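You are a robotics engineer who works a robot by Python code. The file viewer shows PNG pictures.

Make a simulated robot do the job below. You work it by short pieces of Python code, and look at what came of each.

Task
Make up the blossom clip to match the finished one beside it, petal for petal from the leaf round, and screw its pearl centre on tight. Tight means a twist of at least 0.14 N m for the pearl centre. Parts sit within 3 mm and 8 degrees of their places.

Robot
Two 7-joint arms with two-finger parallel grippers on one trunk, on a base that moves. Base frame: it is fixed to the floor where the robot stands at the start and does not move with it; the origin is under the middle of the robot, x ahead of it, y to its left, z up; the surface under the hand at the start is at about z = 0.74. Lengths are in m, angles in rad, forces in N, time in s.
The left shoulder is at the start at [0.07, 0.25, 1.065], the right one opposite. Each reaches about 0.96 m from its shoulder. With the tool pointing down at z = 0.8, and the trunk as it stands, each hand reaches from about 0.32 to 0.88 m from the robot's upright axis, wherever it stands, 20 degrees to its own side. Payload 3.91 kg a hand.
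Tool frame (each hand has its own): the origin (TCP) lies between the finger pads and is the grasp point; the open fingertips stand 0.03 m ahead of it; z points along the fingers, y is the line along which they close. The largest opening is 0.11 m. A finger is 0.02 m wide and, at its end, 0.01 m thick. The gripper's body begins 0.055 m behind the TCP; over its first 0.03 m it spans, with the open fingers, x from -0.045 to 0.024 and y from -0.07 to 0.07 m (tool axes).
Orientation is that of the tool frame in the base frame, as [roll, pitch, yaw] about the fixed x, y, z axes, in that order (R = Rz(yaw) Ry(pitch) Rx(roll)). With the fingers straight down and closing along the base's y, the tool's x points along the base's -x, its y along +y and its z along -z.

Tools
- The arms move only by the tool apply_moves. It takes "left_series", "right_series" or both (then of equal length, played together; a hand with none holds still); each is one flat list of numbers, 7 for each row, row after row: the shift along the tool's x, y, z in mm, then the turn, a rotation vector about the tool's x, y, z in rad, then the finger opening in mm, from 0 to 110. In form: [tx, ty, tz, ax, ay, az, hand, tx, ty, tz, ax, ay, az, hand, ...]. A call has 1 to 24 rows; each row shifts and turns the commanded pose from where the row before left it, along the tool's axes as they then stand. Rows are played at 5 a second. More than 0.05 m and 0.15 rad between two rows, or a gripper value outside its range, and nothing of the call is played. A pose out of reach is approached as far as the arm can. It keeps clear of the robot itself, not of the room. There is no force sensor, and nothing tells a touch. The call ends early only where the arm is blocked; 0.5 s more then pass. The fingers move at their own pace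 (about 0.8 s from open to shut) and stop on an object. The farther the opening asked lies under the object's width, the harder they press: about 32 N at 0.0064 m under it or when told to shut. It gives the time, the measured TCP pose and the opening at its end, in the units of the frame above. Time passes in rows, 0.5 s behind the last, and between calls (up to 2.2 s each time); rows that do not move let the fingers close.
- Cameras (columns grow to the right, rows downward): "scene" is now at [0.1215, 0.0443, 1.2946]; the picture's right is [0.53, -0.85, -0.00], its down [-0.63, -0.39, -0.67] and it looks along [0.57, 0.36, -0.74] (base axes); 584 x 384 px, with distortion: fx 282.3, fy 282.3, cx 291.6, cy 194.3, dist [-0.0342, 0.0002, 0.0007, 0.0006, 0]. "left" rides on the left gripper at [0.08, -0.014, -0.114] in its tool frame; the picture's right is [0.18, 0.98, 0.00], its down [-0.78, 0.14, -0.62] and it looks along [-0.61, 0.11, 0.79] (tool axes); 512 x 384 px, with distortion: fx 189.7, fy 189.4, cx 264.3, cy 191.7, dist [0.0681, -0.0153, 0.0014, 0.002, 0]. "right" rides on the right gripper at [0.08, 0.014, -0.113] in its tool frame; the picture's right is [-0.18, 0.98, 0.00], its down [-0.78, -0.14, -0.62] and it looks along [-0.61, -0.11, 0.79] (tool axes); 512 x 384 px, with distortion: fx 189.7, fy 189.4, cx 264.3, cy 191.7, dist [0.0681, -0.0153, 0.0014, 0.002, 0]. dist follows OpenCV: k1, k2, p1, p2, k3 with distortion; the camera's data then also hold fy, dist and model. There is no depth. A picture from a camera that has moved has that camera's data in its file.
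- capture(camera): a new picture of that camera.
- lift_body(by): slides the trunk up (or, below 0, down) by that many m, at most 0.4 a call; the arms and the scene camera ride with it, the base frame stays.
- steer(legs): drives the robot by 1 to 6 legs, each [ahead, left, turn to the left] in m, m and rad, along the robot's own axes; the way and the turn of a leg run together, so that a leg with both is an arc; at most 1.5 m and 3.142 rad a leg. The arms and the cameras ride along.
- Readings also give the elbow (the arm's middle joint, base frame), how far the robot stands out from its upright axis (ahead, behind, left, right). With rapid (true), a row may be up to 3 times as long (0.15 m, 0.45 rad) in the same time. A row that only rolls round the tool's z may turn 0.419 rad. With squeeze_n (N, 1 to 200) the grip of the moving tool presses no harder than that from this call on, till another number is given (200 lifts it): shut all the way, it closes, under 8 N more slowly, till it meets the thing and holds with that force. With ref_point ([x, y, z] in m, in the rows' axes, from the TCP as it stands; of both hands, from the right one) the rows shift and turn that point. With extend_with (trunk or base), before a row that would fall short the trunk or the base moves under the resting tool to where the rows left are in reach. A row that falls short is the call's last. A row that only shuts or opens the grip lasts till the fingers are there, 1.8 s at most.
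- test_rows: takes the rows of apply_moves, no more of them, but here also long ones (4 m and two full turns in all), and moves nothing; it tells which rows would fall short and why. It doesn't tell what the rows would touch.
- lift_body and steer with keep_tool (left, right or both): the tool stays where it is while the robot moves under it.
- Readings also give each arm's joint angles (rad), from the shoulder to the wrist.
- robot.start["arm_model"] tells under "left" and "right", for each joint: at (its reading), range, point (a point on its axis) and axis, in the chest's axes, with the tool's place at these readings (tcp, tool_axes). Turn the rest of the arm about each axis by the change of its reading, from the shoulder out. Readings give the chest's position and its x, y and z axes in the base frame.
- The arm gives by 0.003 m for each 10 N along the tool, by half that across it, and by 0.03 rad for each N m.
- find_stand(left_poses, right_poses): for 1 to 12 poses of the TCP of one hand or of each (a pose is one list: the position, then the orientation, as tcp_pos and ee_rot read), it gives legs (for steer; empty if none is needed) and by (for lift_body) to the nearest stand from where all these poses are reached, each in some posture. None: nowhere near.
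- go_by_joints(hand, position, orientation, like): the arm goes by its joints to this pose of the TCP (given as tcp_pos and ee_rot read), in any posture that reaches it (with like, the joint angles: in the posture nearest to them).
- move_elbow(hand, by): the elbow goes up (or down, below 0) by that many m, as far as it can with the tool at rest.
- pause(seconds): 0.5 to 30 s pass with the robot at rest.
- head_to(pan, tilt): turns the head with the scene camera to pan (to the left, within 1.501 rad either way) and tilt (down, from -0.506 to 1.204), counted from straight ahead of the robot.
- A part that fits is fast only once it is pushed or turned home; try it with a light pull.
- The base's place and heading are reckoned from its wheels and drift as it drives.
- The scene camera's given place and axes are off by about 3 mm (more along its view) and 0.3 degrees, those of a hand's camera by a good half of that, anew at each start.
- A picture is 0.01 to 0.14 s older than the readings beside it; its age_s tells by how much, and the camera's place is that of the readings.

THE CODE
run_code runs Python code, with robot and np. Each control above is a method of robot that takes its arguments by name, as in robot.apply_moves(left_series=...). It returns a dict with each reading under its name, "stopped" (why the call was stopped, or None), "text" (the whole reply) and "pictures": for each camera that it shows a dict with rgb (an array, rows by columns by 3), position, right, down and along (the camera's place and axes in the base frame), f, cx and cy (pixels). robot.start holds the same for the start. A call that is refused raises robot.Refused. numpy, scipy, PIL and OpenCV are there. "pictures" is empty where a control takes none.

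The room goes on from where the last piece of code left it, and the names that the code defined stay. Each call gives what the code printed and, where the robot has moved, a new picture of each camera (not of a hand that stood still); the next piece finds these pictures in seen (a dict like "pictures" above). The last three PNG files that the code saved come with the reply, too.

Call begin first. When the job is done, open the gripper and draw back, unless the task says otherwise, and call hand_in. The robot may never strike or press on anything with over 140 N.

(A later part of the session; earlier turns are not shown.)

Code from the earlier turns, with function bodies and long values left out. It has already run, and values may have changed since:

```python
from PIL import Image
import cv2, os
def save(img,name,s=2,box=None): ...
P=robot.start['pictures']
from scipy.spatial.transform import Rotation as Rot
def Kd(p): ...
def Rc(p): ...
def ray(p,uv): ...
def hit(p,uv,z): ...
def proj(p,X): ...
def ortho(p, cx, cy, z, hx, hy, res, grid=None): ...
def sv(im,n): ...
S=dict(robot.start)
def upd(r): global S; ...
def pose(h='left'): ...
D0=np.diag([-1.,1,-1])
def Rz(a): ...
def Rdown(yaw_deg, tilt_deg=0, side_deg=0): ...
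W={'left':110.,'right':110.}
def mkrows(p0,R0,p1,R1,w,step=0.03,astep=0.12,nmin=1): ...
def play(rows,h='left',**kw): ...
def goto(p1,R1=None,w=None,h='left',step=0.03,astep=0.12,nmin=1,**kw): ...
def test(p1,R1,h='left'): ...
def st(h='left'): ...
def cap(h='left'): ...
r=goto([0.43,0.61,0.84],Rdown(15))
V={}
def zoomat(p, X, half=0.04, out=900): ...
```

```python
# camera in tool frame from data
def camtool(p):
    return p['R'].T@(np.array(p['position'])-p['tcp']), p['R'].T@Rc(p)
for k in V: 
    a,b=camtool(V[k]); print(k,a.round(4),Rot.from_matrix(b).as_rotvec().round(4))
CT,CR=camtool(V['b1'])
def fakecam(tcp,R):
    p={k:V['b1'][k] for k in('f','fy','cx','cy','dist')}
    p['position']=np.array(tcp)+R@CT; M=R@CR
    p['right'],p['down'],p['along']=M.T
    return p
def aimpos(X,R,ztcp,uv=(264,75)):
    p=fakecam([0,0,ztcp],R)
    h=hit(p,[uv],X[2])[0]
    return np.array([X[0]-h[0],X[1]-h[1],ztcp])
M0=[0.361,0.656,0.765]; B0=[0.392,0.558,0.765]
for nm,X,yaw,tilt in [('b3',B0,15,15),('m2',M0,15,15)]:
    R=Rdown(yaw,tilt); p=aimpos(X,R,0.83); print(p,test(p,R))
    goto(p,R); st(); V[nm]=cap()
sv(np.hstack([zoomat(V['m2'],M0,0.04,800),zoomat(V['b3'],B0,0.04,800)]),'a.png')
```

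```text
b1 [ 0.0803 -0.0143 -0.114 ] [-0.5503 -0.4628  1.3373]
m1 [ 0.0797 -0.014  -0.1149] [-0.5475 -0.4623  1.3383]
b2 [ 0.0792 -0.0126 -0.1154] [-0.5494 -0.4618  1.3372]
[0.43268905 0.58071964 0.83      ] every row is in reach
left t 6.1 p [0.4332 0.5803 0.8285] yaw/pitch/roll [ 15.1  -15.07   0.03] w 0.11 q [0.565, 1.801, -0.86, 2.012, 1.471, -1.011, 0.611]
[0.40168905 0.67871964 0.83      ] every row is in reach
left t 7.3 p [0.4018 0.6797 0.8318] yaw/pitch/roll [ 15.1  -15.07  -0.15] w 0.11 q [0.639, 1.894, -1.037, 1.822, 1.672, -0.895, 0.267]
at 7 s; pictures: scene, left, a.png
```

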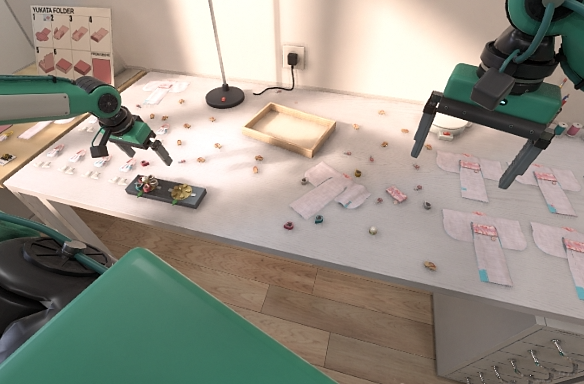

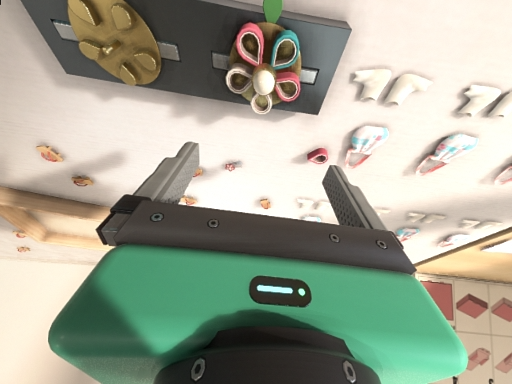

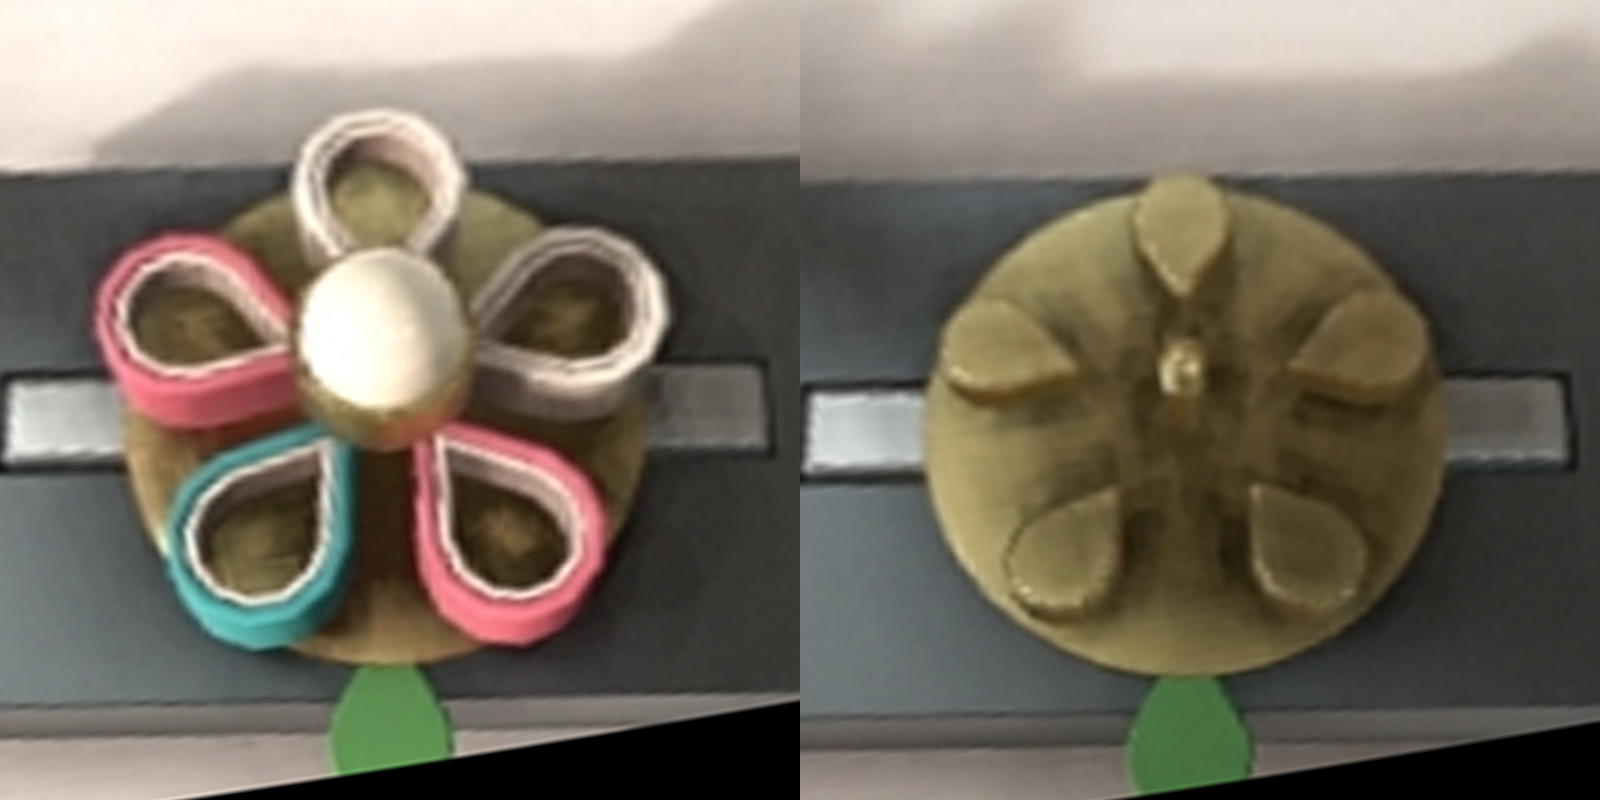

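```python
for nm,X,yaw,tilt,z,uv in [('m3',M0,15,35,0.825,(264,110)),('b4',B0,15,35,0.825,(264,110)),('b5',B0,-45,10,0.83,(264,90)),('b6',B0,75,10,0.83,(264,90))]:
    R=Rdown(yaw,tilt); p=aimpos(X,R,z,uv); t=test(p,R); print(p,t, 'cam',fakecam(p,R)['position'])
    if 'every row' in t:
        goto(p,R); st(); V[nm]=cap()
ims=[zoomat(V[k],M0 if k[0]=='m' else B0,0.04,700) for k in ['m3','b4','b5','b6'] if k in V]
sv(np.hstack(ims[:2]),'a.png')
if len(ims)>2: sv(np.hstack(ims[2:]),'b.png')
```

```text
[0.36340667 0.66425533 0.825     ] every row is in reach cam [0.2404324  0.61646343 0.87231387]
left t 8.5 p [0.3643 0.6642 0.826 ] yaw/pitch/roll [ 1.470e+01 -3.449e+01  3.000e-02] w 0.11 q [0.693, 2.07, -1.316, 2.042, 1.299, -0.353, 0.576]
[0.39440667 0.56625533 0.825     ] every row is in reach cam [0.2714324  0.51846343 0.87231387]
left t 9.8 p [0.3935 0.5672 0.824 ] yaw/pitch/roll [ 14.93 -34.89   0.21] w 0.11 q [0.824, 1.957, -1.309, 2.25, 0.899, -0.632, 1.025]
[0.42647831 0.5370016  0.83      ] every row is in reach cam [0.34643024 0.59677643 0.92830878]
left t 12.3 p [0.4269 0.5356 0.8304] yaw/pitch/roll [-45.01 -10.26  -0.15] w 0.11 q [0.672, 1.719, -0.899, 1.988, 1.676, -1.161, -0.503]
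[0.39294599 0.59835829 0.83      ] every row is in reach cam [0.3812035  0.49914722 0.92830878]
left t 16.5 p [0.3931 0.5982 0.8298] yaw/pitch/roll [75.09 -9.97 -0.09] w 0.11 q [0.656, 1.782, -0.937, 2.014, 1.422, -1.262, 1.649]
at 17 s; pictures: scene, left, a.png, b.png
```

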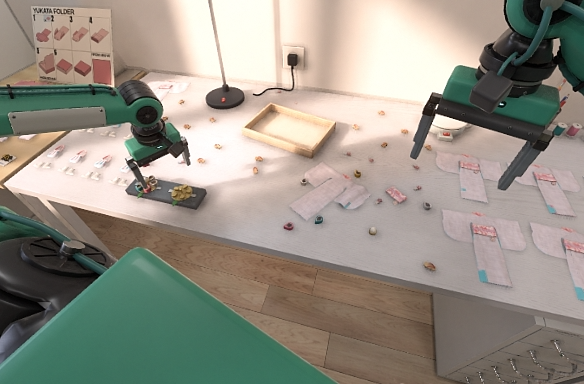

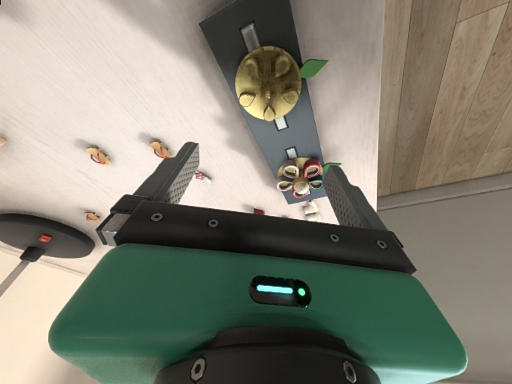

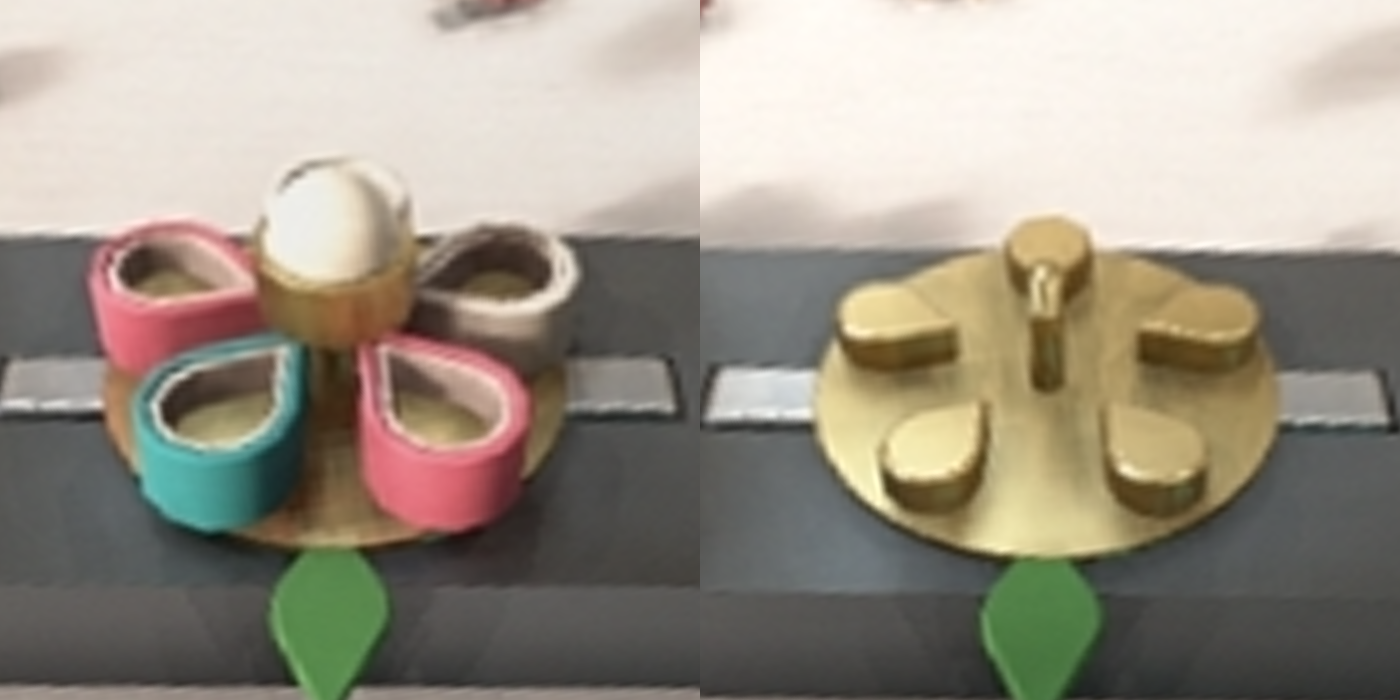

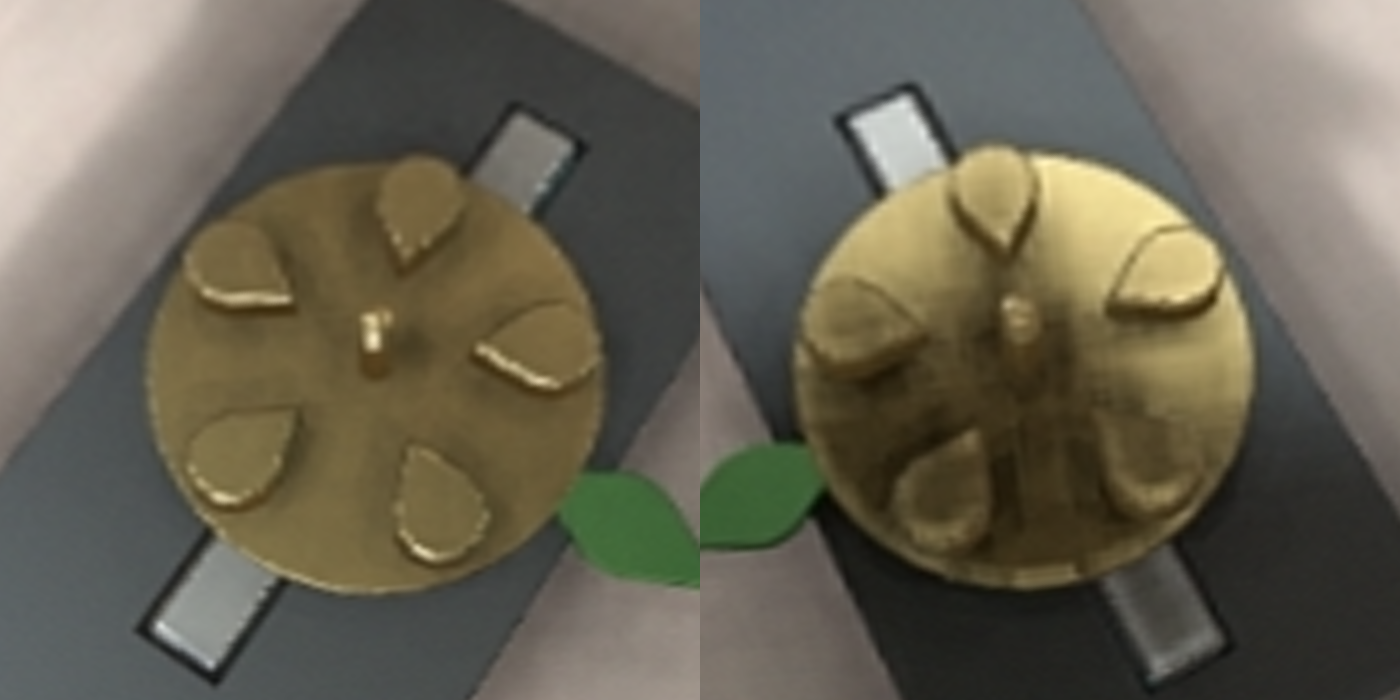

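```python
def orthoA(p,c,ang,z,hu,hv,res):
    # rotated top view: up = direction ang (deg), centre c
    a=np.radians(ang); u=np.array([np.cos(a),np.sin(a)]); v=np.array([-np.sin(a),np.cos(a)])
    us=hu-(np.arange(int(round(2*hu/res)))+.5)*res; vs=hv-(np.arange(int(round(2*hv/res)))+.5)*res
    U,Vv=np.meshgrid(us,vs,indexing='ij')
    XY=np.array(c[:2])+U.reshape(-1,1)*u+Vv.reshape(-1,1)*v
    uv=proj(p,np.c_[XY,np.full(len(XY),z)]).astype(np.float32)
    return cv2.remap(np.ascontiguousarray(p['rgb']),uv[:,0].reshape(U.shape),uv[:,1].reshape(U.shape),cv2.INTER_CUBIC)
V['s0']=dict(P['left']); V['s0']['tcp']=np.array(robot.start['left_tcp_pos']); V['s0']['R']=Rot.from_euler('xyz',robot.start['left_ee_rot']).as_matrix()
ks=['b1','b3','b4','b5','b6','m2','m3','s0']
ims=[orthoA(V[k],[0.376,0.607],16.5,0.755,0.05,0.115,0.0003) for k in ks]
sv(np.vstack([np.hstack(ims[i:i+2]) for i in range(0,8,2)]),'a.png')
print(ims[0].shape)
for k in V: 
    a,b=camtool(V[k]); print(k,a.round(4),Rot.from_matrix(b).as_rotvec().round(4))
```

```text
(333, 767, 3)
b1 [ 0.0803 -0.0143 -0.114 ] [-0.5503 -0.4628  1.3373]
m1 [ 0.0797 -0.014  -0.1149] [-0.5475 -0.4623  1.3383]
b2 [ 0.0792 -0.0126 -0.1154] [-0.5494 -0.4618  1.3372]
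b3 [ 0.0802 -0.0122 -0.1163] [-0.5498 -0.4613  1.3365]
m2 [ 0.0791 -0.0137 -0.1149] [-0.5507 -0.4618  1.3385]
m3 [ 0.0786 -0.0133 -0.1137] [-0.5493 -0.4625  1.3382]
b4 [ 0.0797 -0.0146 -0.1148] [-0.5514 -0.4602  1.3356]
b5 [ 0.0806 -0.0153 -0.1143] [-0.5518 -0.4583  1.3356]
b6 [ 0.0798 -0.0138 -0.1155] [-0.5516 -0.4628  1.3385]
s0 [ 0.0785 -0.0133 -0.1138] [-0.552  -0.4607  1.3382]
at 17 s; pictures: a.png
```

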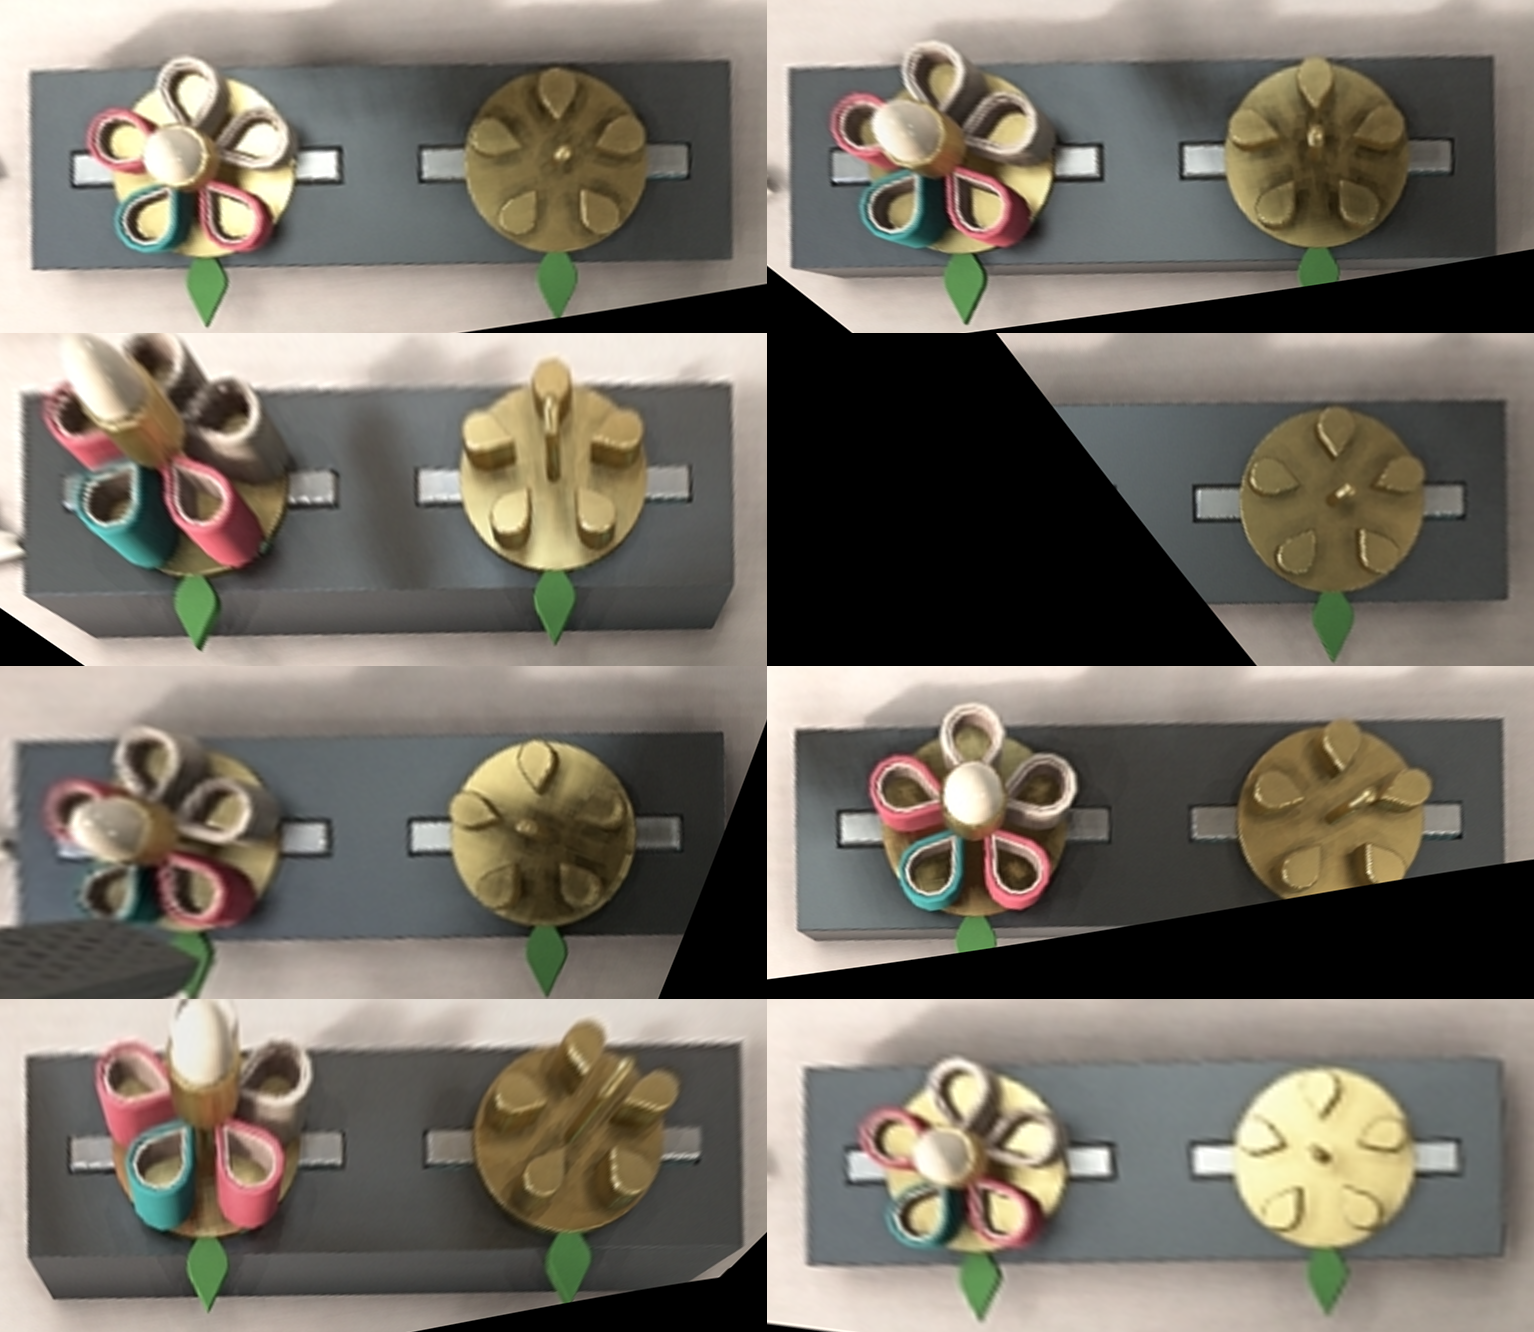

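```python
def yaw_of(h='left'):
    p,R=pose(h); M=R@D0; return np.degrees(np.arctan2(M[1,0],M[0,0]))
YAW={'left':75.}
def gy(p1,yaw,tilt=0,w=None,h='left',step=0.03,astep=0.14,**kw):
    # go to pose with an unwrapped yaw (keeps track of the wrist's winding)
    p0,R0=pose(h); y0=yaw_of(h); y0+=360*round((YAW[h]-y0)/360)
    if w is not None: W[h]=float(w)
    R1=Rdown(yaw,tilt); p1=np.array(p1,float)
    T0=Rz(np.radians(-y0))@R0; T1=Rdown(0,tilt); rv=Rot.from_matrix(T0.T@T1).as_rotvec()
    n=int(max(kw.pop('nmin',1),np.ceil(np.linalg.norm(p1-p0)/step),np.ceil((abs(np.radians(yaw-y0))+np.linalg.norm(rv))/astep)))
    rows=[];R=R0
    for i in range(1,n+1):
        Rn=Rz(np.radians(y0+(yaw-y0)*i/n))@T0@Rot.from_rotvec(rv*i/n).as_matrix()
        rows.append(list(R.T@(p1-p0)/n*1000)+list(Rot.from_matrix(R.T@Rn).as_rotvec())+[W[h]]); R=Rn
    r=play(rows,h,**kw)
    y=yaw_of(h); YAW[h]=y+360*round((yaw-y)/360)
    return r
for i,yaw in enumerate([88.5,145,16.5,-55.5,-127.5,-165]):
    r=gy([0.3925,0.558,0.835],yaw); st(); V['r%d'%i]=cap()
print(r['text'])
ims=[orthoA(V['r%d'%i],[0.376,0.607],16.5,0.758,0.05,0.115,0.0003) for i in range(6)]
sv(np.vstack([np.hstack(ims[i:i+2]) for i in range(0,6,2)]),'a.png')
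```

```text
left t 17.6 p [0.393  0.5585 0.8366] yaw/pitch/roll [88.61 -0.46  0.21] w 0.11 q [0.691, 1.758, -0.908, 2.021, 1.6, -1.323, 1.859]
left t 19.7 p [0.3915 0.5579 0.8329] yaw/pitch/roll [144.82   0.17  -0.32] w 0.11 q [0.665, 1.765, -0.897, 2.026, 1.604, -1.299, 2.841]
left t 23.6 p [0.3921 0.557  0.8349] yaw/pitch/roll [16.54  0.11 -0.44] w 0.11 q [0.649, 1.766, -0.869, 2.018, 1.628, -1.312, 0.59]
left t 26.1 p [0.3924 0.5591 0.8375] yaw/pitch/roll [-55.73   0.06   0.15] w 0.11 q [0.639, 1.77, -0.859, 2.021, 1.62, -1.307, -0.663]
left t 28.4 p [0.3927 0.5578 0.8328] yaw/pitch/roll [-127.4    -0.17   -0.15] w 0.11 q [0.675, 1.754, -0.895, 2.014, 1.611, -1.319, -1.915]
left t 29.8 p [0.3925 0.5581 0.8341] yaw/pitch/roll [-1.6493e+02 -1.7000e-01  9.0000e-02] w 0.11 q [0.668, 1.761, -0.888, 2.016, 1.616, -1.316, -2.573]
t: 29.8
left_tcp_pos: [0.3925, 0.5581, 0.8341]
left_ee_rot: [3.14, 0.003, 0.263]
left_width: 0.11
left_joint angles: [0.668, 1.761, -0.888, 2.016, 1.616, -1.316, -2.573]
left_elbow: [0.0441, 0.6475, 1.1175]
right_tcp_pos: [0.5011, 0.0021, 1.0552]
right_ee_rot: [-3.139, -0.001, -3.141]
right_width: 0.1101
right_joint angles: [1.637, 0.262, -1.162, 1.737, -1.428, 1.977, -1.625]
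right_elbow: [0.461, -0.3374, 1.0953]
left joints allow a turn about the tool's z of: [0.349, -5.585]
trunk travel left (down, up): [-0.5, 0.44]
robot x, y, heading: [0.0004, -0.0004, -0.001]
stands out: [0.546, 0.29, 0.718, 0.406]
chest position: [0.002, 0.0022, 1.0647]
chest axes: [[1.0, 0.0, -0.003], [0.0, 1.0, -0.0018], [0.003, 0.0018, 1.0]]
head pan, tilt: [0.56, 0.831]
at 30 s; pictures: scene, left, a.png
```

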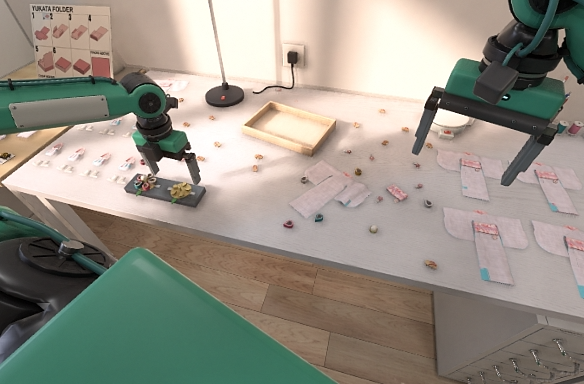

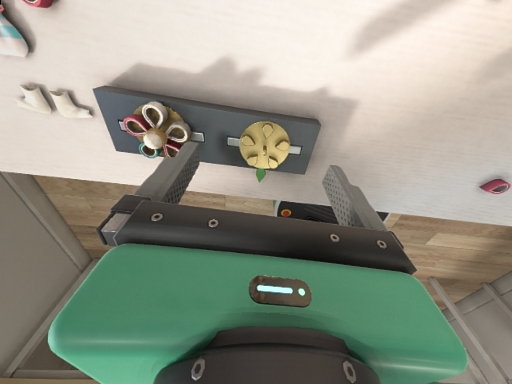

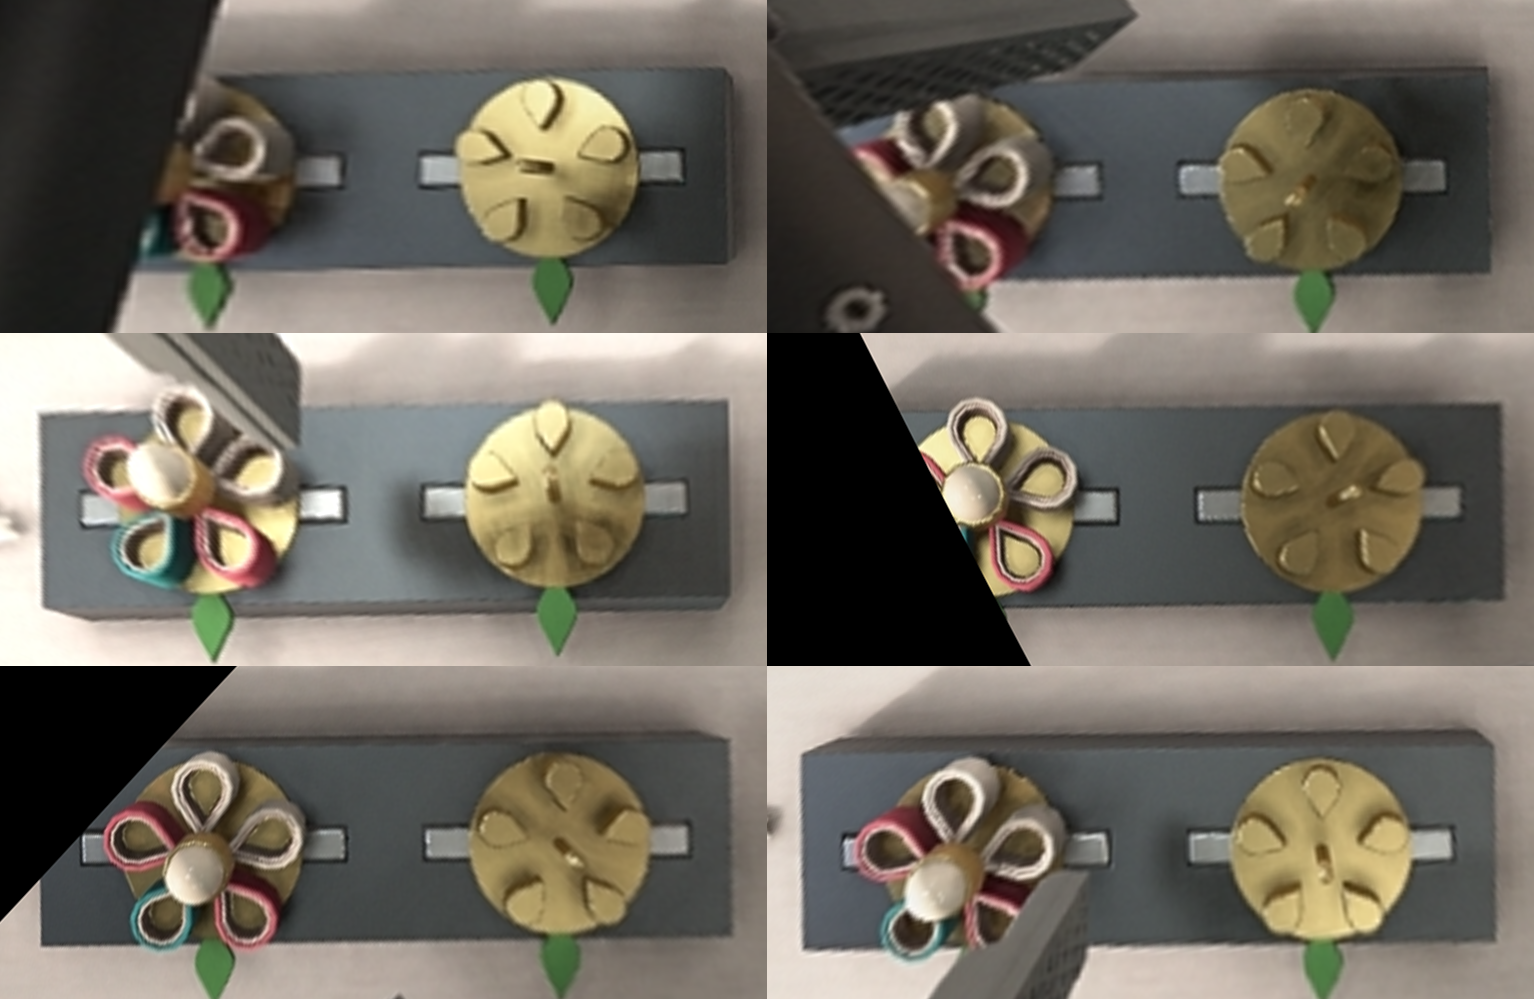

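```python
from scipy.optimize import least_squares
from scipy.ndimage import map_coordinates, gaussian_filter
from matplotlib.path import Path as MP
```

```text
Traceback (most recent call last):
  File "code9", line 4, in <module>
    from matplotlib.path import Path as MP
ModuleNotFoundError: No module named 'matplotlib'
at 30 s; pictures: none, as the robot has not moved
```

```python
from scipy.optimize import least_squares
from scipy.ndimage import map_coordinates, gaussian_filter
def corr(p,m=None,d=None):
    # corrected camera: m = mount correction (3 shift in tool axes, 3 turn in camera axes), d = shift (base axes) [+ turn]
    if m is None: m=MOUNT
    q=dict(p); Rcm=Rc(p); Rt=Rcm@CR.T
    pos=np.array(p['position'])+Rt@m[:3]
    Rn=Rcm@Rot.from_rotvec(m[3:6]).as_matrix()
    if d is not None:
        pos=pos+d[:3]
        if len(d)>3: Rn=Rot.from_rotvec(d[3:6]).as_matrix()@Rn
    q['position']=pos; q['right'],q['down'],q['along']=Rn.T
    return q
MOUNT=np.zeros(6)
def R2(a): return np.array([[np.cos(a),-np.sin(a)],[np.sin(a),np.cos(a)]])
def rect(a,b,na,nb):
    ta=(np.arange(na)+.5)/na*2-1; tb=(np.arange(nb)+.5)/nb*2-1
    P_=np.r_[np.c_[np.full(nb,a),tb*b],np.c_[-ta*a,np.full(na,b)],np.c_[np.full(nb,-a),-tb*b],np.c_[ta*a,np.full(na,-b)]]
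    N_=np.r_[np.tile([1,0],(nb,1)),np.tile([0,1],(na,1)),np.tile([-1,0],(nb,1)),np.tile([0,-1],(na,1))].astype(float)
    return P_,N_
def circ(r,n):
    t=np.arange(n)/n*2*np.pi; N_=np.c_[np.cos(t),np.sin(t)]; return N_*r,N_
def tear(r,L,n=24,nf=8):
    # round end centred at the origin, tip at (-L,0)
    al=np.arcsin(r/L); a0=np.pi/2+al
    t=(np.arange(n)+.5)/n*2*a0-a0; N1=np.c_[np.cos(t),np.sin(t)]
    s=(np.arange(nf)+.5)/nf*0.9
    nu=np.array([np.cos(a0),np.sin(a0)]); pu=nu*r+s[:,None]*(np.array([-L,0])-nu*r)
    P_=np.r_[N1*r,pu,(pu*[1,-1])[::-1]]; N_=np.r_[N1,np.tile(nu,(nf,1)),np.tile(nu*[1,-1],(nf,1))]
    return P_,N_
def place(PN,c,ang,z):
    P_,N_=PN; Rr=R2(ang)
    X=np.c_[P_@Rr.T+np.array(c[:2]),np.full(len(P_),z)]; N=np.c_[N_@Rr.T,np.zeros(len(P_))]
    return X,N
def facing(p,X,N): return ((np.array(p['position'])-X)*N).sum(1)>0
def imnormal(p,X,N):
    T=np.c_[-N[:,1],N[:,0],N[:,2]*0]
    u=proj(p,X); t=proj(p,X+T*1e-4)-u; t/=np.linalg.norm(t,axis=1,keepdims=True)+1e-12
    n=np.c_[t[:,1],-t[:,0]]; o=proj(p,X+N*1e-4)-u
    n*=np.sign((n*o).sum(1))[:,None]
    return u,n
def samp(img,uv):
    sh=uv.shape[:-1]; q=uv.reshape(-1,2)
    return np.stack([map_coordinates(img[...,c],[q[:,1],q[:,0]],order=3,mode='nearest',prefilter=False) for c in range(img.shape[2])],-1).reshape(*sh,-1)
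def fimg(p):
    if '_f' not in p: p['_f']=p['rgb'].astype(float)
    return p['_f']
def search(img,u,n,rng=2.5,wv=None,sig=None):
    s=np.arange(-rng-.5,rng+.51,0.125)
    pr=samp(img,u[:,None,:]+s[None,:,None]*n[:,None,:])
    g=(pr[:,8:]-pr[:,:-8]); ss=s[4:-4]
    gm=np.linalg.norm(g,axis=2) if wv is None else g@np.array(wv,float)
    sc=gm*(np.exp(-ss**2/(2*sig**2)) if sig else 1)
    pk=np.zeros_like(gm,bool); pk[:,1:-1]=(gm[:,1:-1]>=gm[:,:-2])&(gm[:,1:-1]>gm[:,2:])
    sc=np.where(pk,sc,-1e9); i=sc.argmax(1); ok=pk.any(1)
    i=np.clip(i,1,len(ss)-2); ar=np.arange(len(u))
    a,b,c=gm[ar,i-1],gm[ar,i],gm[ar,i+1]
    off=ss[i]+0.125*np.clip(0.5*(a-c)/(a-2*b+c-1e-9),-1,1)
    ok&=(u[:,0]>4)&(u[:,0]<img.shape[1]-5)&(u[:,1]>4)&(u[:,1]<img.shape[0]-5)
    return off,np.where(ok,b,0)
def inhull(u,pts,margin=1.5):
    if (pts<-900).any(): pts=pts[(pts>-900).all(1)]
    if len(pts)<3: return np.zeros(len(u),bool)
    H=cv2.convexHull(pts.astype(np.float32))
    return np.array([cv2.pointPolygonTest(H,(float(a),float(b)),True)>-margin for a,b in u])
def prism_uv(p,PN,c,ang,z0,z1): return proj(p,np.r_[place(PN,c,ang,z0)[0],place(PN,c,ang,z1)[0]])
FING_OPEN=[np.array([[185,139],[202,140],[202,168],[182,208],[120,200],[160,155]],float),np.array([[328,162],[342,163],[364,186],[396,232],[338,230],[320,182]],float)]
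def gripmask(u,open_=True):
    m=u[:,1]>196+(u[:,0]-140)*0.115
    if open_:
        for F in FING_OPEN: m|=inhull(u,F,2)
    return m
# scene model
G=dict(bx=0.376,by=0.607,ang=np.radians(16.5),zb=0.758,ba=0.030,bb=0.104,dx=0.391,dy=0.5575,zd=0.7595,rd=0.0265,zt=0.74)
def mcen(G): return np.array([G['dx'],G['dy']])+R2(G['ang'])@[0,0.104]
def curves(G):
    Xb,Nb=place(rect(G['ba'],G['bb'],14,44),[G['bx'],G['by']],G['ang'],G['zb'])
    Xb0=Xb.copy(); Xb0[:,2]=G['zt']
    Xd,Nd=place(circ(G['rd'],72),[G['dx'],G['dy']],G['ang'],G['zd'])
    Xd0=Xd.copy(); Xd0[:,2]=G['zd']-G.get('td',0.0012)
    return np.r_[Xb,Xb0,Xd,Xd0],np.r_[Nb,Nb,Nd,Nd],np.r_[[0]*len(Xb),[1]*len(Xb),[2]*len(Xd),[3]*len(Xd)]
def measure(p,G,rng,extra=None,open_=True):
    X,N,lab=curves(G); u,n=imnormal(p,X,N); fc=facing(p,X,N)
    use=np.where(lab%2==0,~fc,fc)&(u[:,0]>-900)&~gripmask(u,open_)
    c=[G['dx'],G['dy']]; mc=mcen(G)
    occ=inhull(u,prism_uv(p,circ(0.030,24),mc,0,G['zd'],G['zd']+0.014),2)|inhull(u,prism_uv(p,circ(0.01,24),mc,0,G['zd'],G['zd']+0.034),2)
    for cc in (c,mc): occ|=inhull(u,prism_uv(p,rect(0.011,0.0065,4,4),np.array(cc)+R2(G['ang'])@[-0.036,0],G['ang'],G['zb'],G['zd']),2)
    for k in range(5):
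        a=G['ang']+k*2*np.pi/5
        occ|=inhull(u,prism_uv(p,circ(0.0055,12),np.array(c)+R2(a)@[0.0195,0],0,G['zd'],G['zd']+0.006),1.5)
    occ|=(lab<2)&inhull(u,prism_uv(p,circ(G['rd'],24),c,0,G['zb'],G['zd']),2.5)
    loc=(X[:,:2]-c)@R2(G['ang']); occ|=(lab>=2)&(abs(loc[:,0])<0.007)
    if extra is not None:
        for F in extra: occ|=inhull(u,F,2)
    use&=~occ
    img=fimg(p); off=np.zeros(len(u)); g=np.zeros(len(u))
    m=use&(lab<2)
    if m.any(): off[m],g[m]=search(img,u[m],n[m],rng,[.577,.577,.577])
    m=use&(lab>=2)
    if m.any(): off[m],g[m]=search(img,u[m],n[m],rng,[-.8,-.5,.3])
    idx=np.where(use&(g>8))[0]
    return idx,u[idx]+off[idx,None]*n[idx],n[idx],lab[idx]
KS=['b1','b3','b4','b5','b6','m2','m3','s0','b2']+['r%d'%i for i in range(6)]
for k in KS: fimg(V[k])
names=['bx','by','ang','zb','ba','bb','dx','dy','zd','rd','zt']
DV={k:np.zeros(6) for k in KS}
def calib(rng,it=1):
    global MOUNT
    obs={k:measure(corr(V[k],MOUNT,DV[k]),G,rng) for k in KS}
    def unpack(x):
        g=dict(G); g.update(zip(names,x[:len(names)])); m=x[len(names):len(names)+6]; d=x[len(names)+6:].reshape(-1,6); return g,m,d
    def f(x):
        g,m,d=unpack(x); X,_,_=curves(g); r=[]
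        for i,k in enumerate(KS):
            idx,uo,n,lab=obs[k]; e=((proj(corr(V[k],m,d[i]),X[idx])-uo)*n).sum(1)/0.3*np.where(lab==1,0.5,1)
            r.append(np.sign(e)*np.sqrt(2*np.log1p(e*e/2))*0.6)
        r+= [(d[:,:3]/0.0005).ravel(),(d[:,3:]/0.001).ravel(),m[:3]/0.002,m[3:]/0.003]
        return np.concatenate(r)
    x0=np.r_[[G[n] for n in names],MOUNT,np.concatenate([DV[k] for k in KS])]
    s=least_squares(f,x0,x_scale=1e-3,max_nfev=12)
    g,m,d=unpack(s.x); G.update(g); MOUNT=m.copy()
    for i,k in enumerate(KS): DV[k]=d[i].copy()
    print(round(s.cost,1),{k:round(v,4) for k,v in G.items()},(MOUNT*1000).round(2))
    return obs,s
import time; t0=time.time()
for rng in (4,2.5,1.5): obs,s=calib(rng)
print(time.time()-t0)
print((np.sqrt(np.diag(np.linalg.inv(s.jac.T@s.jac)))[:17]*1000).round(2))
for k in KS:
    idx,uo,n,lab=obs[k]; e=((proj(corr(V[k],MOUNT,DV[k]),curves(G)[0][idx])-uo)*n).sum(1)
    print(k,len(idx),np.median(abs(e)).round(2),(DV[k]*1000).round(2), ((V[k]['tcp']+V[k]['R']@np.array([0.0796,-0.0138,-0.1147])-V[k]['position'])*1000).round(2))
```

```text
234.0 {'bx': np.float64(0.3737), 'by': np.float64(0.607), 'ang': np.float64(0.3023), 'zb': np.float64(0.7583), 'ba': np.float64(0.0301), 'bb': np.float64(0.1049), 'dx': np.float64(0.3891), 'dy': np.float64(0.5575), 'zd': np.float64(0.7617), 'rd': np.float64(0.0267), 'zt': np.float64(0.741)} [ 2.31 -0.57 -2.32  0.2   2.25  0.92]
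132.4 {'bx': np.float64(0.3737), 'by': np.float64(0.607), 'ang': np.float64(0.302), 'zb': np.float64(0.7582), 'ba': np.float64(0.03), 'bb': np.float64(0.1049), 'dx': np.float64(0.3891), 'dy': np.float64(0.5575), 'zd': np.float64(0.7616), 'rd': np.float64(0.0268), 'zt': np.float64(0.741)} [ 2.34 -0.53 -2.23  0.22  1.81  1.36]
123.7 {'bx': np.float64(0.3737), 'by': np.float64(0.607), 'ang': np.float64(0.302), 'zb': np.float64(0.7582), 'ba': np.float64(0.03), 'bb': np.float64(0.1049), 'dx': np.float64(0.3891), 'dy': np.float64(0.5575), 'zd': np.float64(0.7616), 'rd': np.float64(0.0268), 'zt': np.float64(0.741)} [ 2.34 -0.54 -2.23  0.19  1.83  1.4 ]
20.85787558555603
[0.2  0.2  1.83 0.77 0.08 0.27 0.18 0.17 0.76 0.07 0.76 0.35 0.27 0.8
 1.3  1.44 1.34]
b1 139 0.1 [-0.07 -0.    0.36  0.   -0.04 -0.13] [0.53 0.69 0.72]
b3 123 0.11 [ 0.26 -0.89  0.05 -0.74 -0.33 -0.73] [ 1.42 -1.28 -1.35]
b4 107 0.11 [ 0.06  0.01  0.67  0.41 -0.76 -0.31] [-0.09  0.85  0.  ]
b5 96 0.1 [ 0.88 -0.14  0.06 -0.27 -0.72  0.79] [1.73 0.4  0.53]
b6 107 0.16 [ 0.61  1.17 -0.77  0.04 -0.47  0.04] [ 0.08  0.35 -0.79]
m2 94 0.1 [-0.63 -0.42 -0.1   0.24  0.45 -0.45] [-0.39 -0.23 -0.3 ]
m3 116 0.1 [-0.56 -0.28  0.17  0.15 -0.37 -0.35] [-1.26 -0.85  0.25]
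s0 125 0.19 [-0.81  0.07  0.47  0.7   1.26  0.36] [-1.08 -0.53  0.91]
b2 61 0.13 [-0.38 -0.49 -0.41 -0.56  0.18 -0.39] [ 0.12 -1.18 -0.75]
r0 99 0.16 [-0.61  0.71  0.2   0.61  0.54  0.11] [-0.34 -0.44  1.61]
r1 106 0.12 [ 0.47 -0.46 -0.72 -0.51 -0.7   0.07] [-0.04 -1.11 -1.09]
r2 126 0.09 [ 0.41  0.39  0.35  0.62 -0.23 -0.29] [-0.21  0.12  0.96]
r3 107 0.1 [ 0.16  0.43 -0.24  0.38 -0.12  0.47] [0.49 1.24 2.24]
r4 124 0.06 [-0.26 -0.2   0.18  0.11  0.31 -0.02] [-0.37 -1.69 -0.2 ]
r5 136 0.1 [ 0.47  0.1  -0.26  0.17 -0.32  0.55] [ 0.56 -1.61 -0.66]
at 30 s; pictures: none, as the robot has not moved
```

```python
CT=np.mean([camtool(V[k])[0] for k in V],0); CR=Rot.from_matrix([camtool(V[k])[1] for k in V]).mean().as_matrix(); print(CT)
def locate(p,extra=None,open_=True,verbose=True,d0=None):
    fimg(p); d=np.zeros(6) if d0 is None else d0.copy(); X=curves(G)[0]
    for rng in (3.5,2,1.5):
        idx,uo,n,lab=measure(corr(p,MOUNT,d),G,rng,extra,open_)
        def f(x):
            e=((proj(corr(p,MOUNT,x),X[idx])-uo)*n).sum(1)/0.3*np.where(lab==1,0.5,1)
            return np.r_[np.sign(e)*np.sqrt(2*np.log1p(e*e/2))*0.6,x[:3]/0.0007,x[3:]/0.001]
        s=least_squares(f,d,x_scale=1e-3); d=s.x
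    q=corr(p,MOUNT,d); e=((proj(q,X[idx])-uo)*n).sum(1)
    Rt=Rc(q)@Rot.from_rotvec(MOUNT[3:]).as_matrix().T@CR.T
    q['Rv']=Rt; q['tcpv']=q['position']-Rt@(CT+MOUNT[:3])
    if verbose: print('n',len(idx),'med',np.median(abs(e)).round(2),'d',(d*1000).round(2),'tcp vis',(q['tcpv']*1000).round(2),'read',(p['tcp']*1000).round(1))
    return q
gy([0.389,0.5575,0.835],16.5); st()
FV={}
for w in (110,70,40,20,0):
    W['left']=w; play([[0,0,0,0,0,0,w]]*2); p=cap(); FV[w]=p; print(w,p['w']); q=locate(p,extra=None,open_=(w==110))
def toolcam():
    p={k:V['b1'][k] for k in('f','fy','cx','cy','dist')}
    p['position']=CT+MOUNT[:3]; M=CR@Rot.from_rotvec(MOUNT[3:]).as_matrix(); p['right'],p['down'],p['along']=M.T
    return p
def crop(p,box,s):
    return cv2.resize(np.ascontiguousarray(p['rgb'][box[1]:box[3],box[0]:box[2]]),None,fx=s,fy=s,interpolation=cv2.INTER_CUBIC)
def dots(im,uv,box,s,col=(255,0,0),r=1):
    for a,b in uv:
        cv2.circle(im,(int(round(((a-box[0]+.5)*s-.5)*16)),int(round(((b-box[1]+.5)*s-.5)*16))),int(r*16),col,-1,cv2.LINE_AA,4)
tc=toolcam(); box=(170,125,360,205); ims=[]
for w in (110,40,0):
    im=crop(FV[w],box,7); ww=FV[w]['w']/2
    for sg in(1,-1):
        pts=[[x,sg*ww,0.03] for x in np.linspace(-.01,.01,9)]+[[x,sg*ww,z] for x in(-.01,.01) for z in np.linspace(0,.03,13)]+[[.01,sg*(ww+y),0.03] for y in np.linspace(0,.01,5)]
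        dots(im,proj(tc,pts),box,7,r=1.5)
    ims.append(im)
sv(np.vstack(ims),'a.png')
```

```text
[ 0.07955439 -0.01405952 -0.11455167]
left t 34.8 p [0.3903 0.5577 0.8331] yaw/pitch/roll [16.48 -0.29 -0.02] w 0.11 q [0.684, 1.77, -0.909, 2.028, 1.611, -1.304, 0.6]
110 0.11
n 126 med 0.1 d [ 0.71  0.46 -0.19  0.21 -0.16  0.01] tcp vis [389.95 558.24 834.72] read [390.4 557.8 833.4]
70 0.0698
n 120 med 0.1 d [ 0.71  0.42 -0.16  0.15 -0.18  0.03] tcp vis [390.04 558.57 834.44] read [390.5 558.1 833.1]
40 0.04
n 123 med 0.12 d [ 0.25 -0.14  0.09 -0.32 -0.15  0.34] tcp vis [390.07 557.57 834.61] read [390.4 557.4 833.5]
20 0.0198
n 117 med 0.12 d [ 1.28 -1.3   0.41 -0.79 -0.6   0.07] tcp vis [389.86 557.94 834.01] read [390.3 557.6 833.1]
0 0.0
n 120 med 0.12 d [ 1.25 -1.42  0.46 -0.83 -0.6   0.1 ] tcp vis [389.91 558.21 833.85] read [390.3 558.  832.8]
at 39 s; pictures: scene, left, a.png
```

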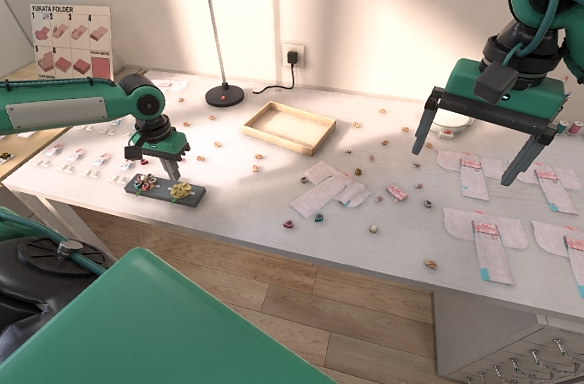

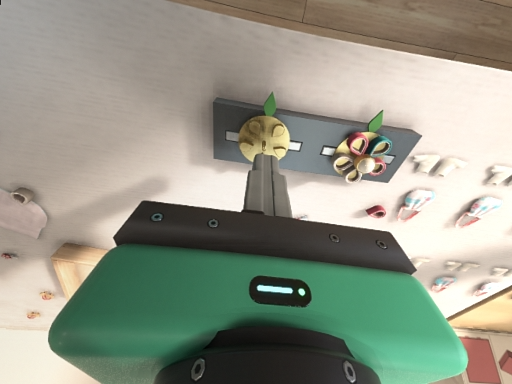

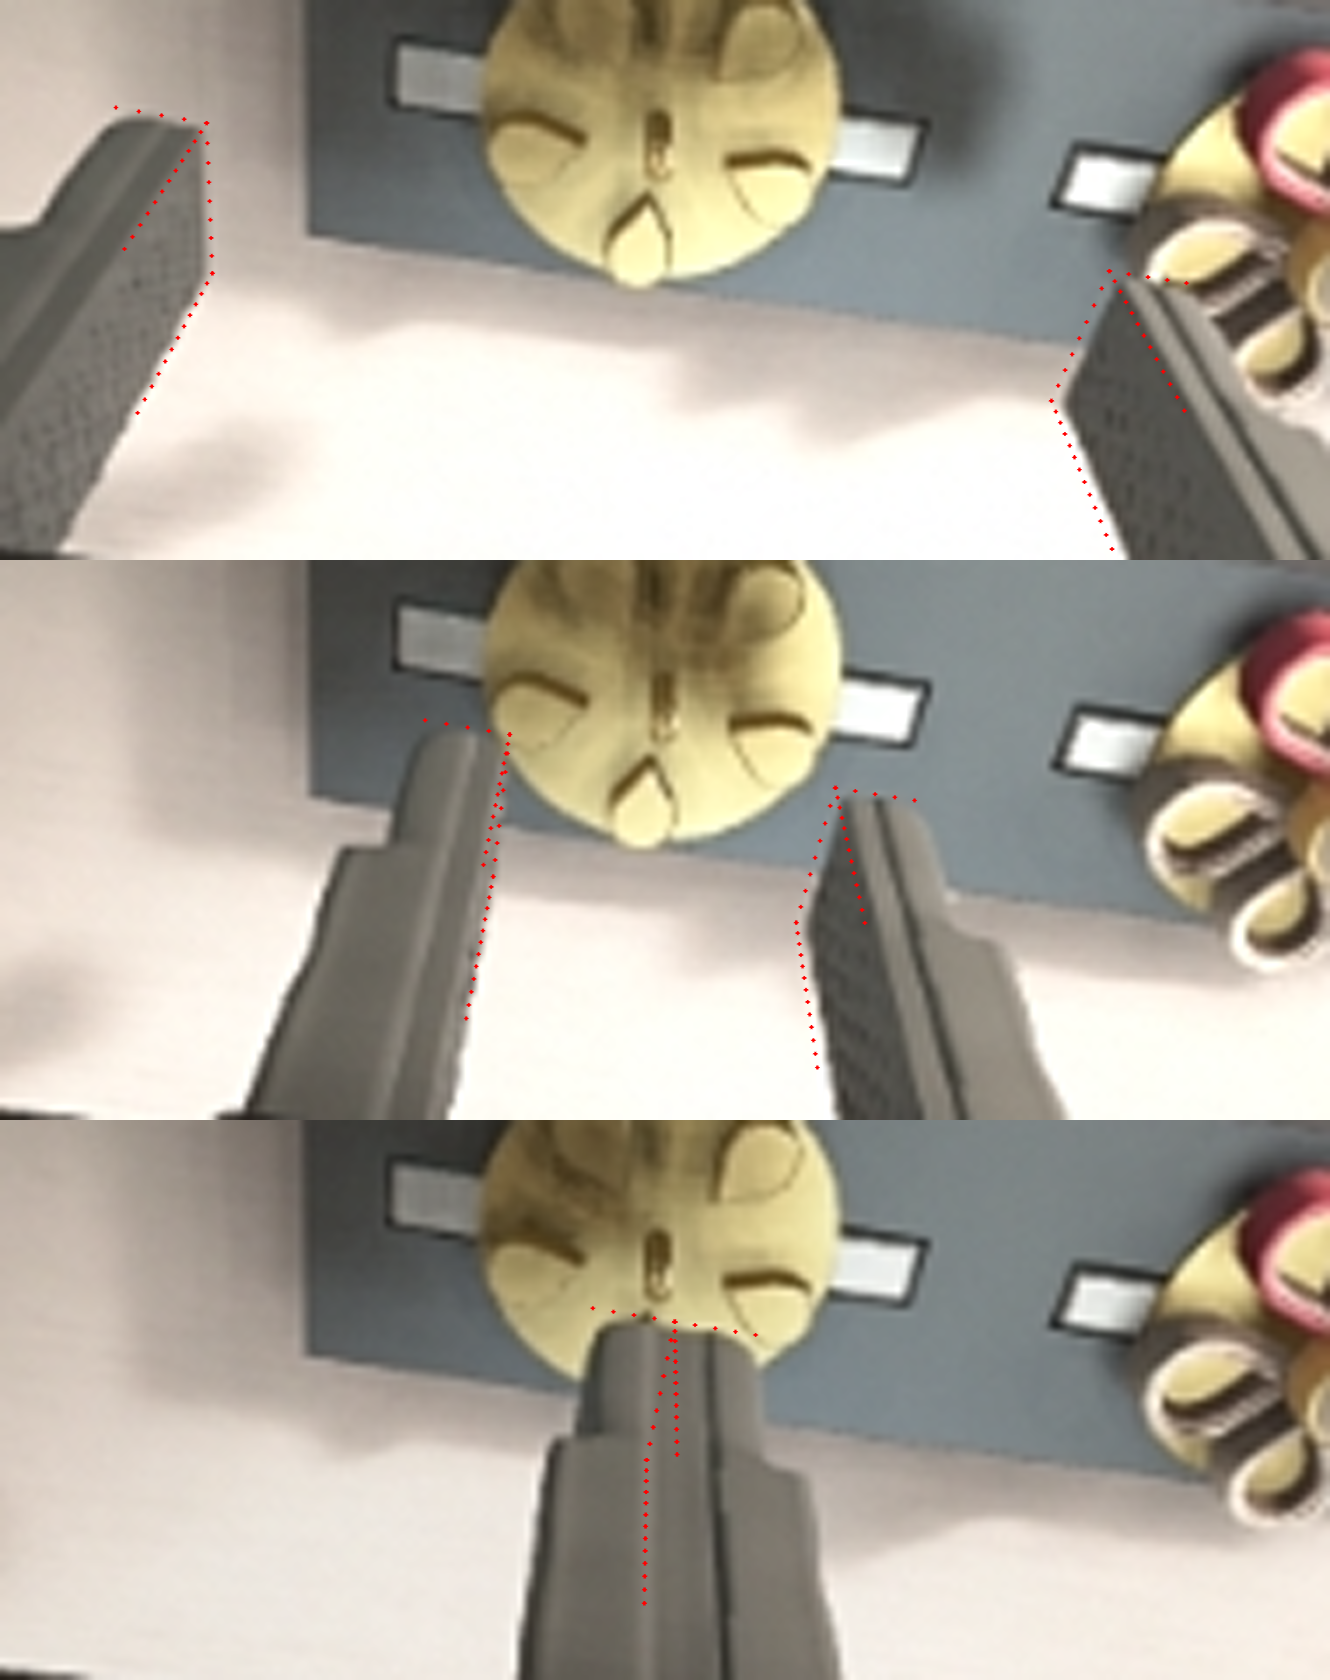

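```python
W['left']=40; play([[0,0,0,0,0,0,40]]*2)
def loc(**k): 
    p=cap(); print('t',S['t'],end=' '); return locate(p,open_=False,**k)
q=loc()
for i in range(3):
    upd(robot.pause(seconds=0.7)); q=loc()
print('steps')
for d in [(0,1,0),(0,1,0),(0,-1,0),(0,-1,0),(1,0,0),(1,0,0),(-1,0,0),(-1,0,0),(0,0,1),(0,0,1),(0,0,-1),(0,0,-1),(0,0,0),(0,0,0)]:
    play([[*d,0,0,0,40]]); print(d,end=' '); q=loc()
```

```text
t 40.0 n 122 med 0.09 d [ 1.63  0.47  0.6   0.16 -0.71  0.1 ] tcp vis [389.98 558.66 834.81] read [389.6 558.  835.3]
t 40.7 n 123 med 0.09 d [ 1.62  0.47  0.6   0.16 -0.71  0.06] tcp vis [389.96 558.66 834.8 ] read [389.6 558.  835.4]
t 41.4 n 122 med 0.09 d [ 1.62  0.47  0.61  0.16 -0.72  0.09] tcp vis [389.96 558.66 834.81] read [389.6 558.  835.3]
t 42.1 n 122 med 0.09 d [ 1.62  0.47  0.62  0.15 -0.72  0.09] tcp vis [389.96 558.66 834.82] read [389.6 558.  835.3]
steps
(0, 1, 0) t 42.4 n 122 med 0.08 d [ 1.62  0.48  0.61  0.17 -0.73  0.07] tcp vis [389.96 558.67 834.81] read [389.6 558.  835.3]
(0, 1, 0) t 42.8 n 120 med 0.11 d [ 0.81 -0.25  0.75 -0.24 -0.46  0.08] tcp vis [389.75 559.66 834.3 ] read [390.1 558.8 834.7]
(0, -1, 0) t 43.1 n 120 med 0.11 d [ 0.81 -0.32  0.89 -0.05 -0.4   0.04] tcp vis [389.72 559.63 834.33] read [390.1 558.8 834.6]
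(0, -1, 0) t 43.5 n 122 med 0.1 d [ 1.14  0.73 -0.54 -0.08 -0.45 -0.21] tcp vis [389.23 558.45 834.16] read [389.7 557.6 832.9]
(1, 0, 0) t 44.0 n 120 med 0.11 d [-0.08 -0.22  0.42 -0.27 -0.02  0.27] tcp vis [388.45 558.26 834.68] read [387.5 558.3 834.7]
(1, 0, 0) t 44.4 n 121 med 0.11 d [ 0.27 -0.64 -0.23 -0.45 -0.   -0.1 ] tcp vis [387.46 557.92 834.65] read [387.6 557.6 834.5]
(-1, 0, 0) t 44.9 n 123 med 0.11 d [ 0.6  -0.19 -0.11 -0.12 -0.21 -0.43] tcp vis [389.04 557.89 834.29] read [388.9 556.5 833.9]
(-1, 0, 0) t 45.3 n 123 med 0.12 d [-0.53 -1.39  0.35 -0.34  0.26 -0.3 ] tcp vis [389.04 558.16 834.82] read [389.4 557.7 835. ]
(0, 0, 1) t 45.8 n 122 med 0.09 d [ 0.02 -0.14  0.72  0.13 -0.05 -0.31] tcp vis [389.15 558.56 833.88] read [389.6 559.2 833.6]
(0, 0, 1) t 46.5 n 123 med 0.11 d [ 0.18 -0.08 -0.2  -0.41 -0.13  0.02] tcp vis [389.95 557.94 833.19] read [390.  557.7 832.8]
(0, 0, -1) t 46.8 n 123 med 0.12 d [ 0.18 -0.03 -0.12 -0.42 -0.15  0.06] tcp vis [389.94 558.17 832.96] read [390.  558.  832.6]
(0, 0, -1) t 47.3 n 122 med 0.09 d [ 0.24  0.66  0.15  0.39 -0.04 -0.13] tcp vis [389.83 558.69 834.9 ] read [389.7 558.7 834.6]
(0, 0, 0) t 47.6 n 122 med 0.09 d [ 0.21  0.65  0.24  0.42 -0.03 -0.14] tcp vis [389.8  558.68 834.99] read [389.7 558.7 834.7]
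(0, 0, 0) t 47.9 n 122 med 0.09 d [ 0.28  0.62  0.24  0.4  -0.07 -0.15] tcp vis [389.77 558.67 834.99] read [389.7 558.7 834.7]
at 48 s; pictures: scene, left
```

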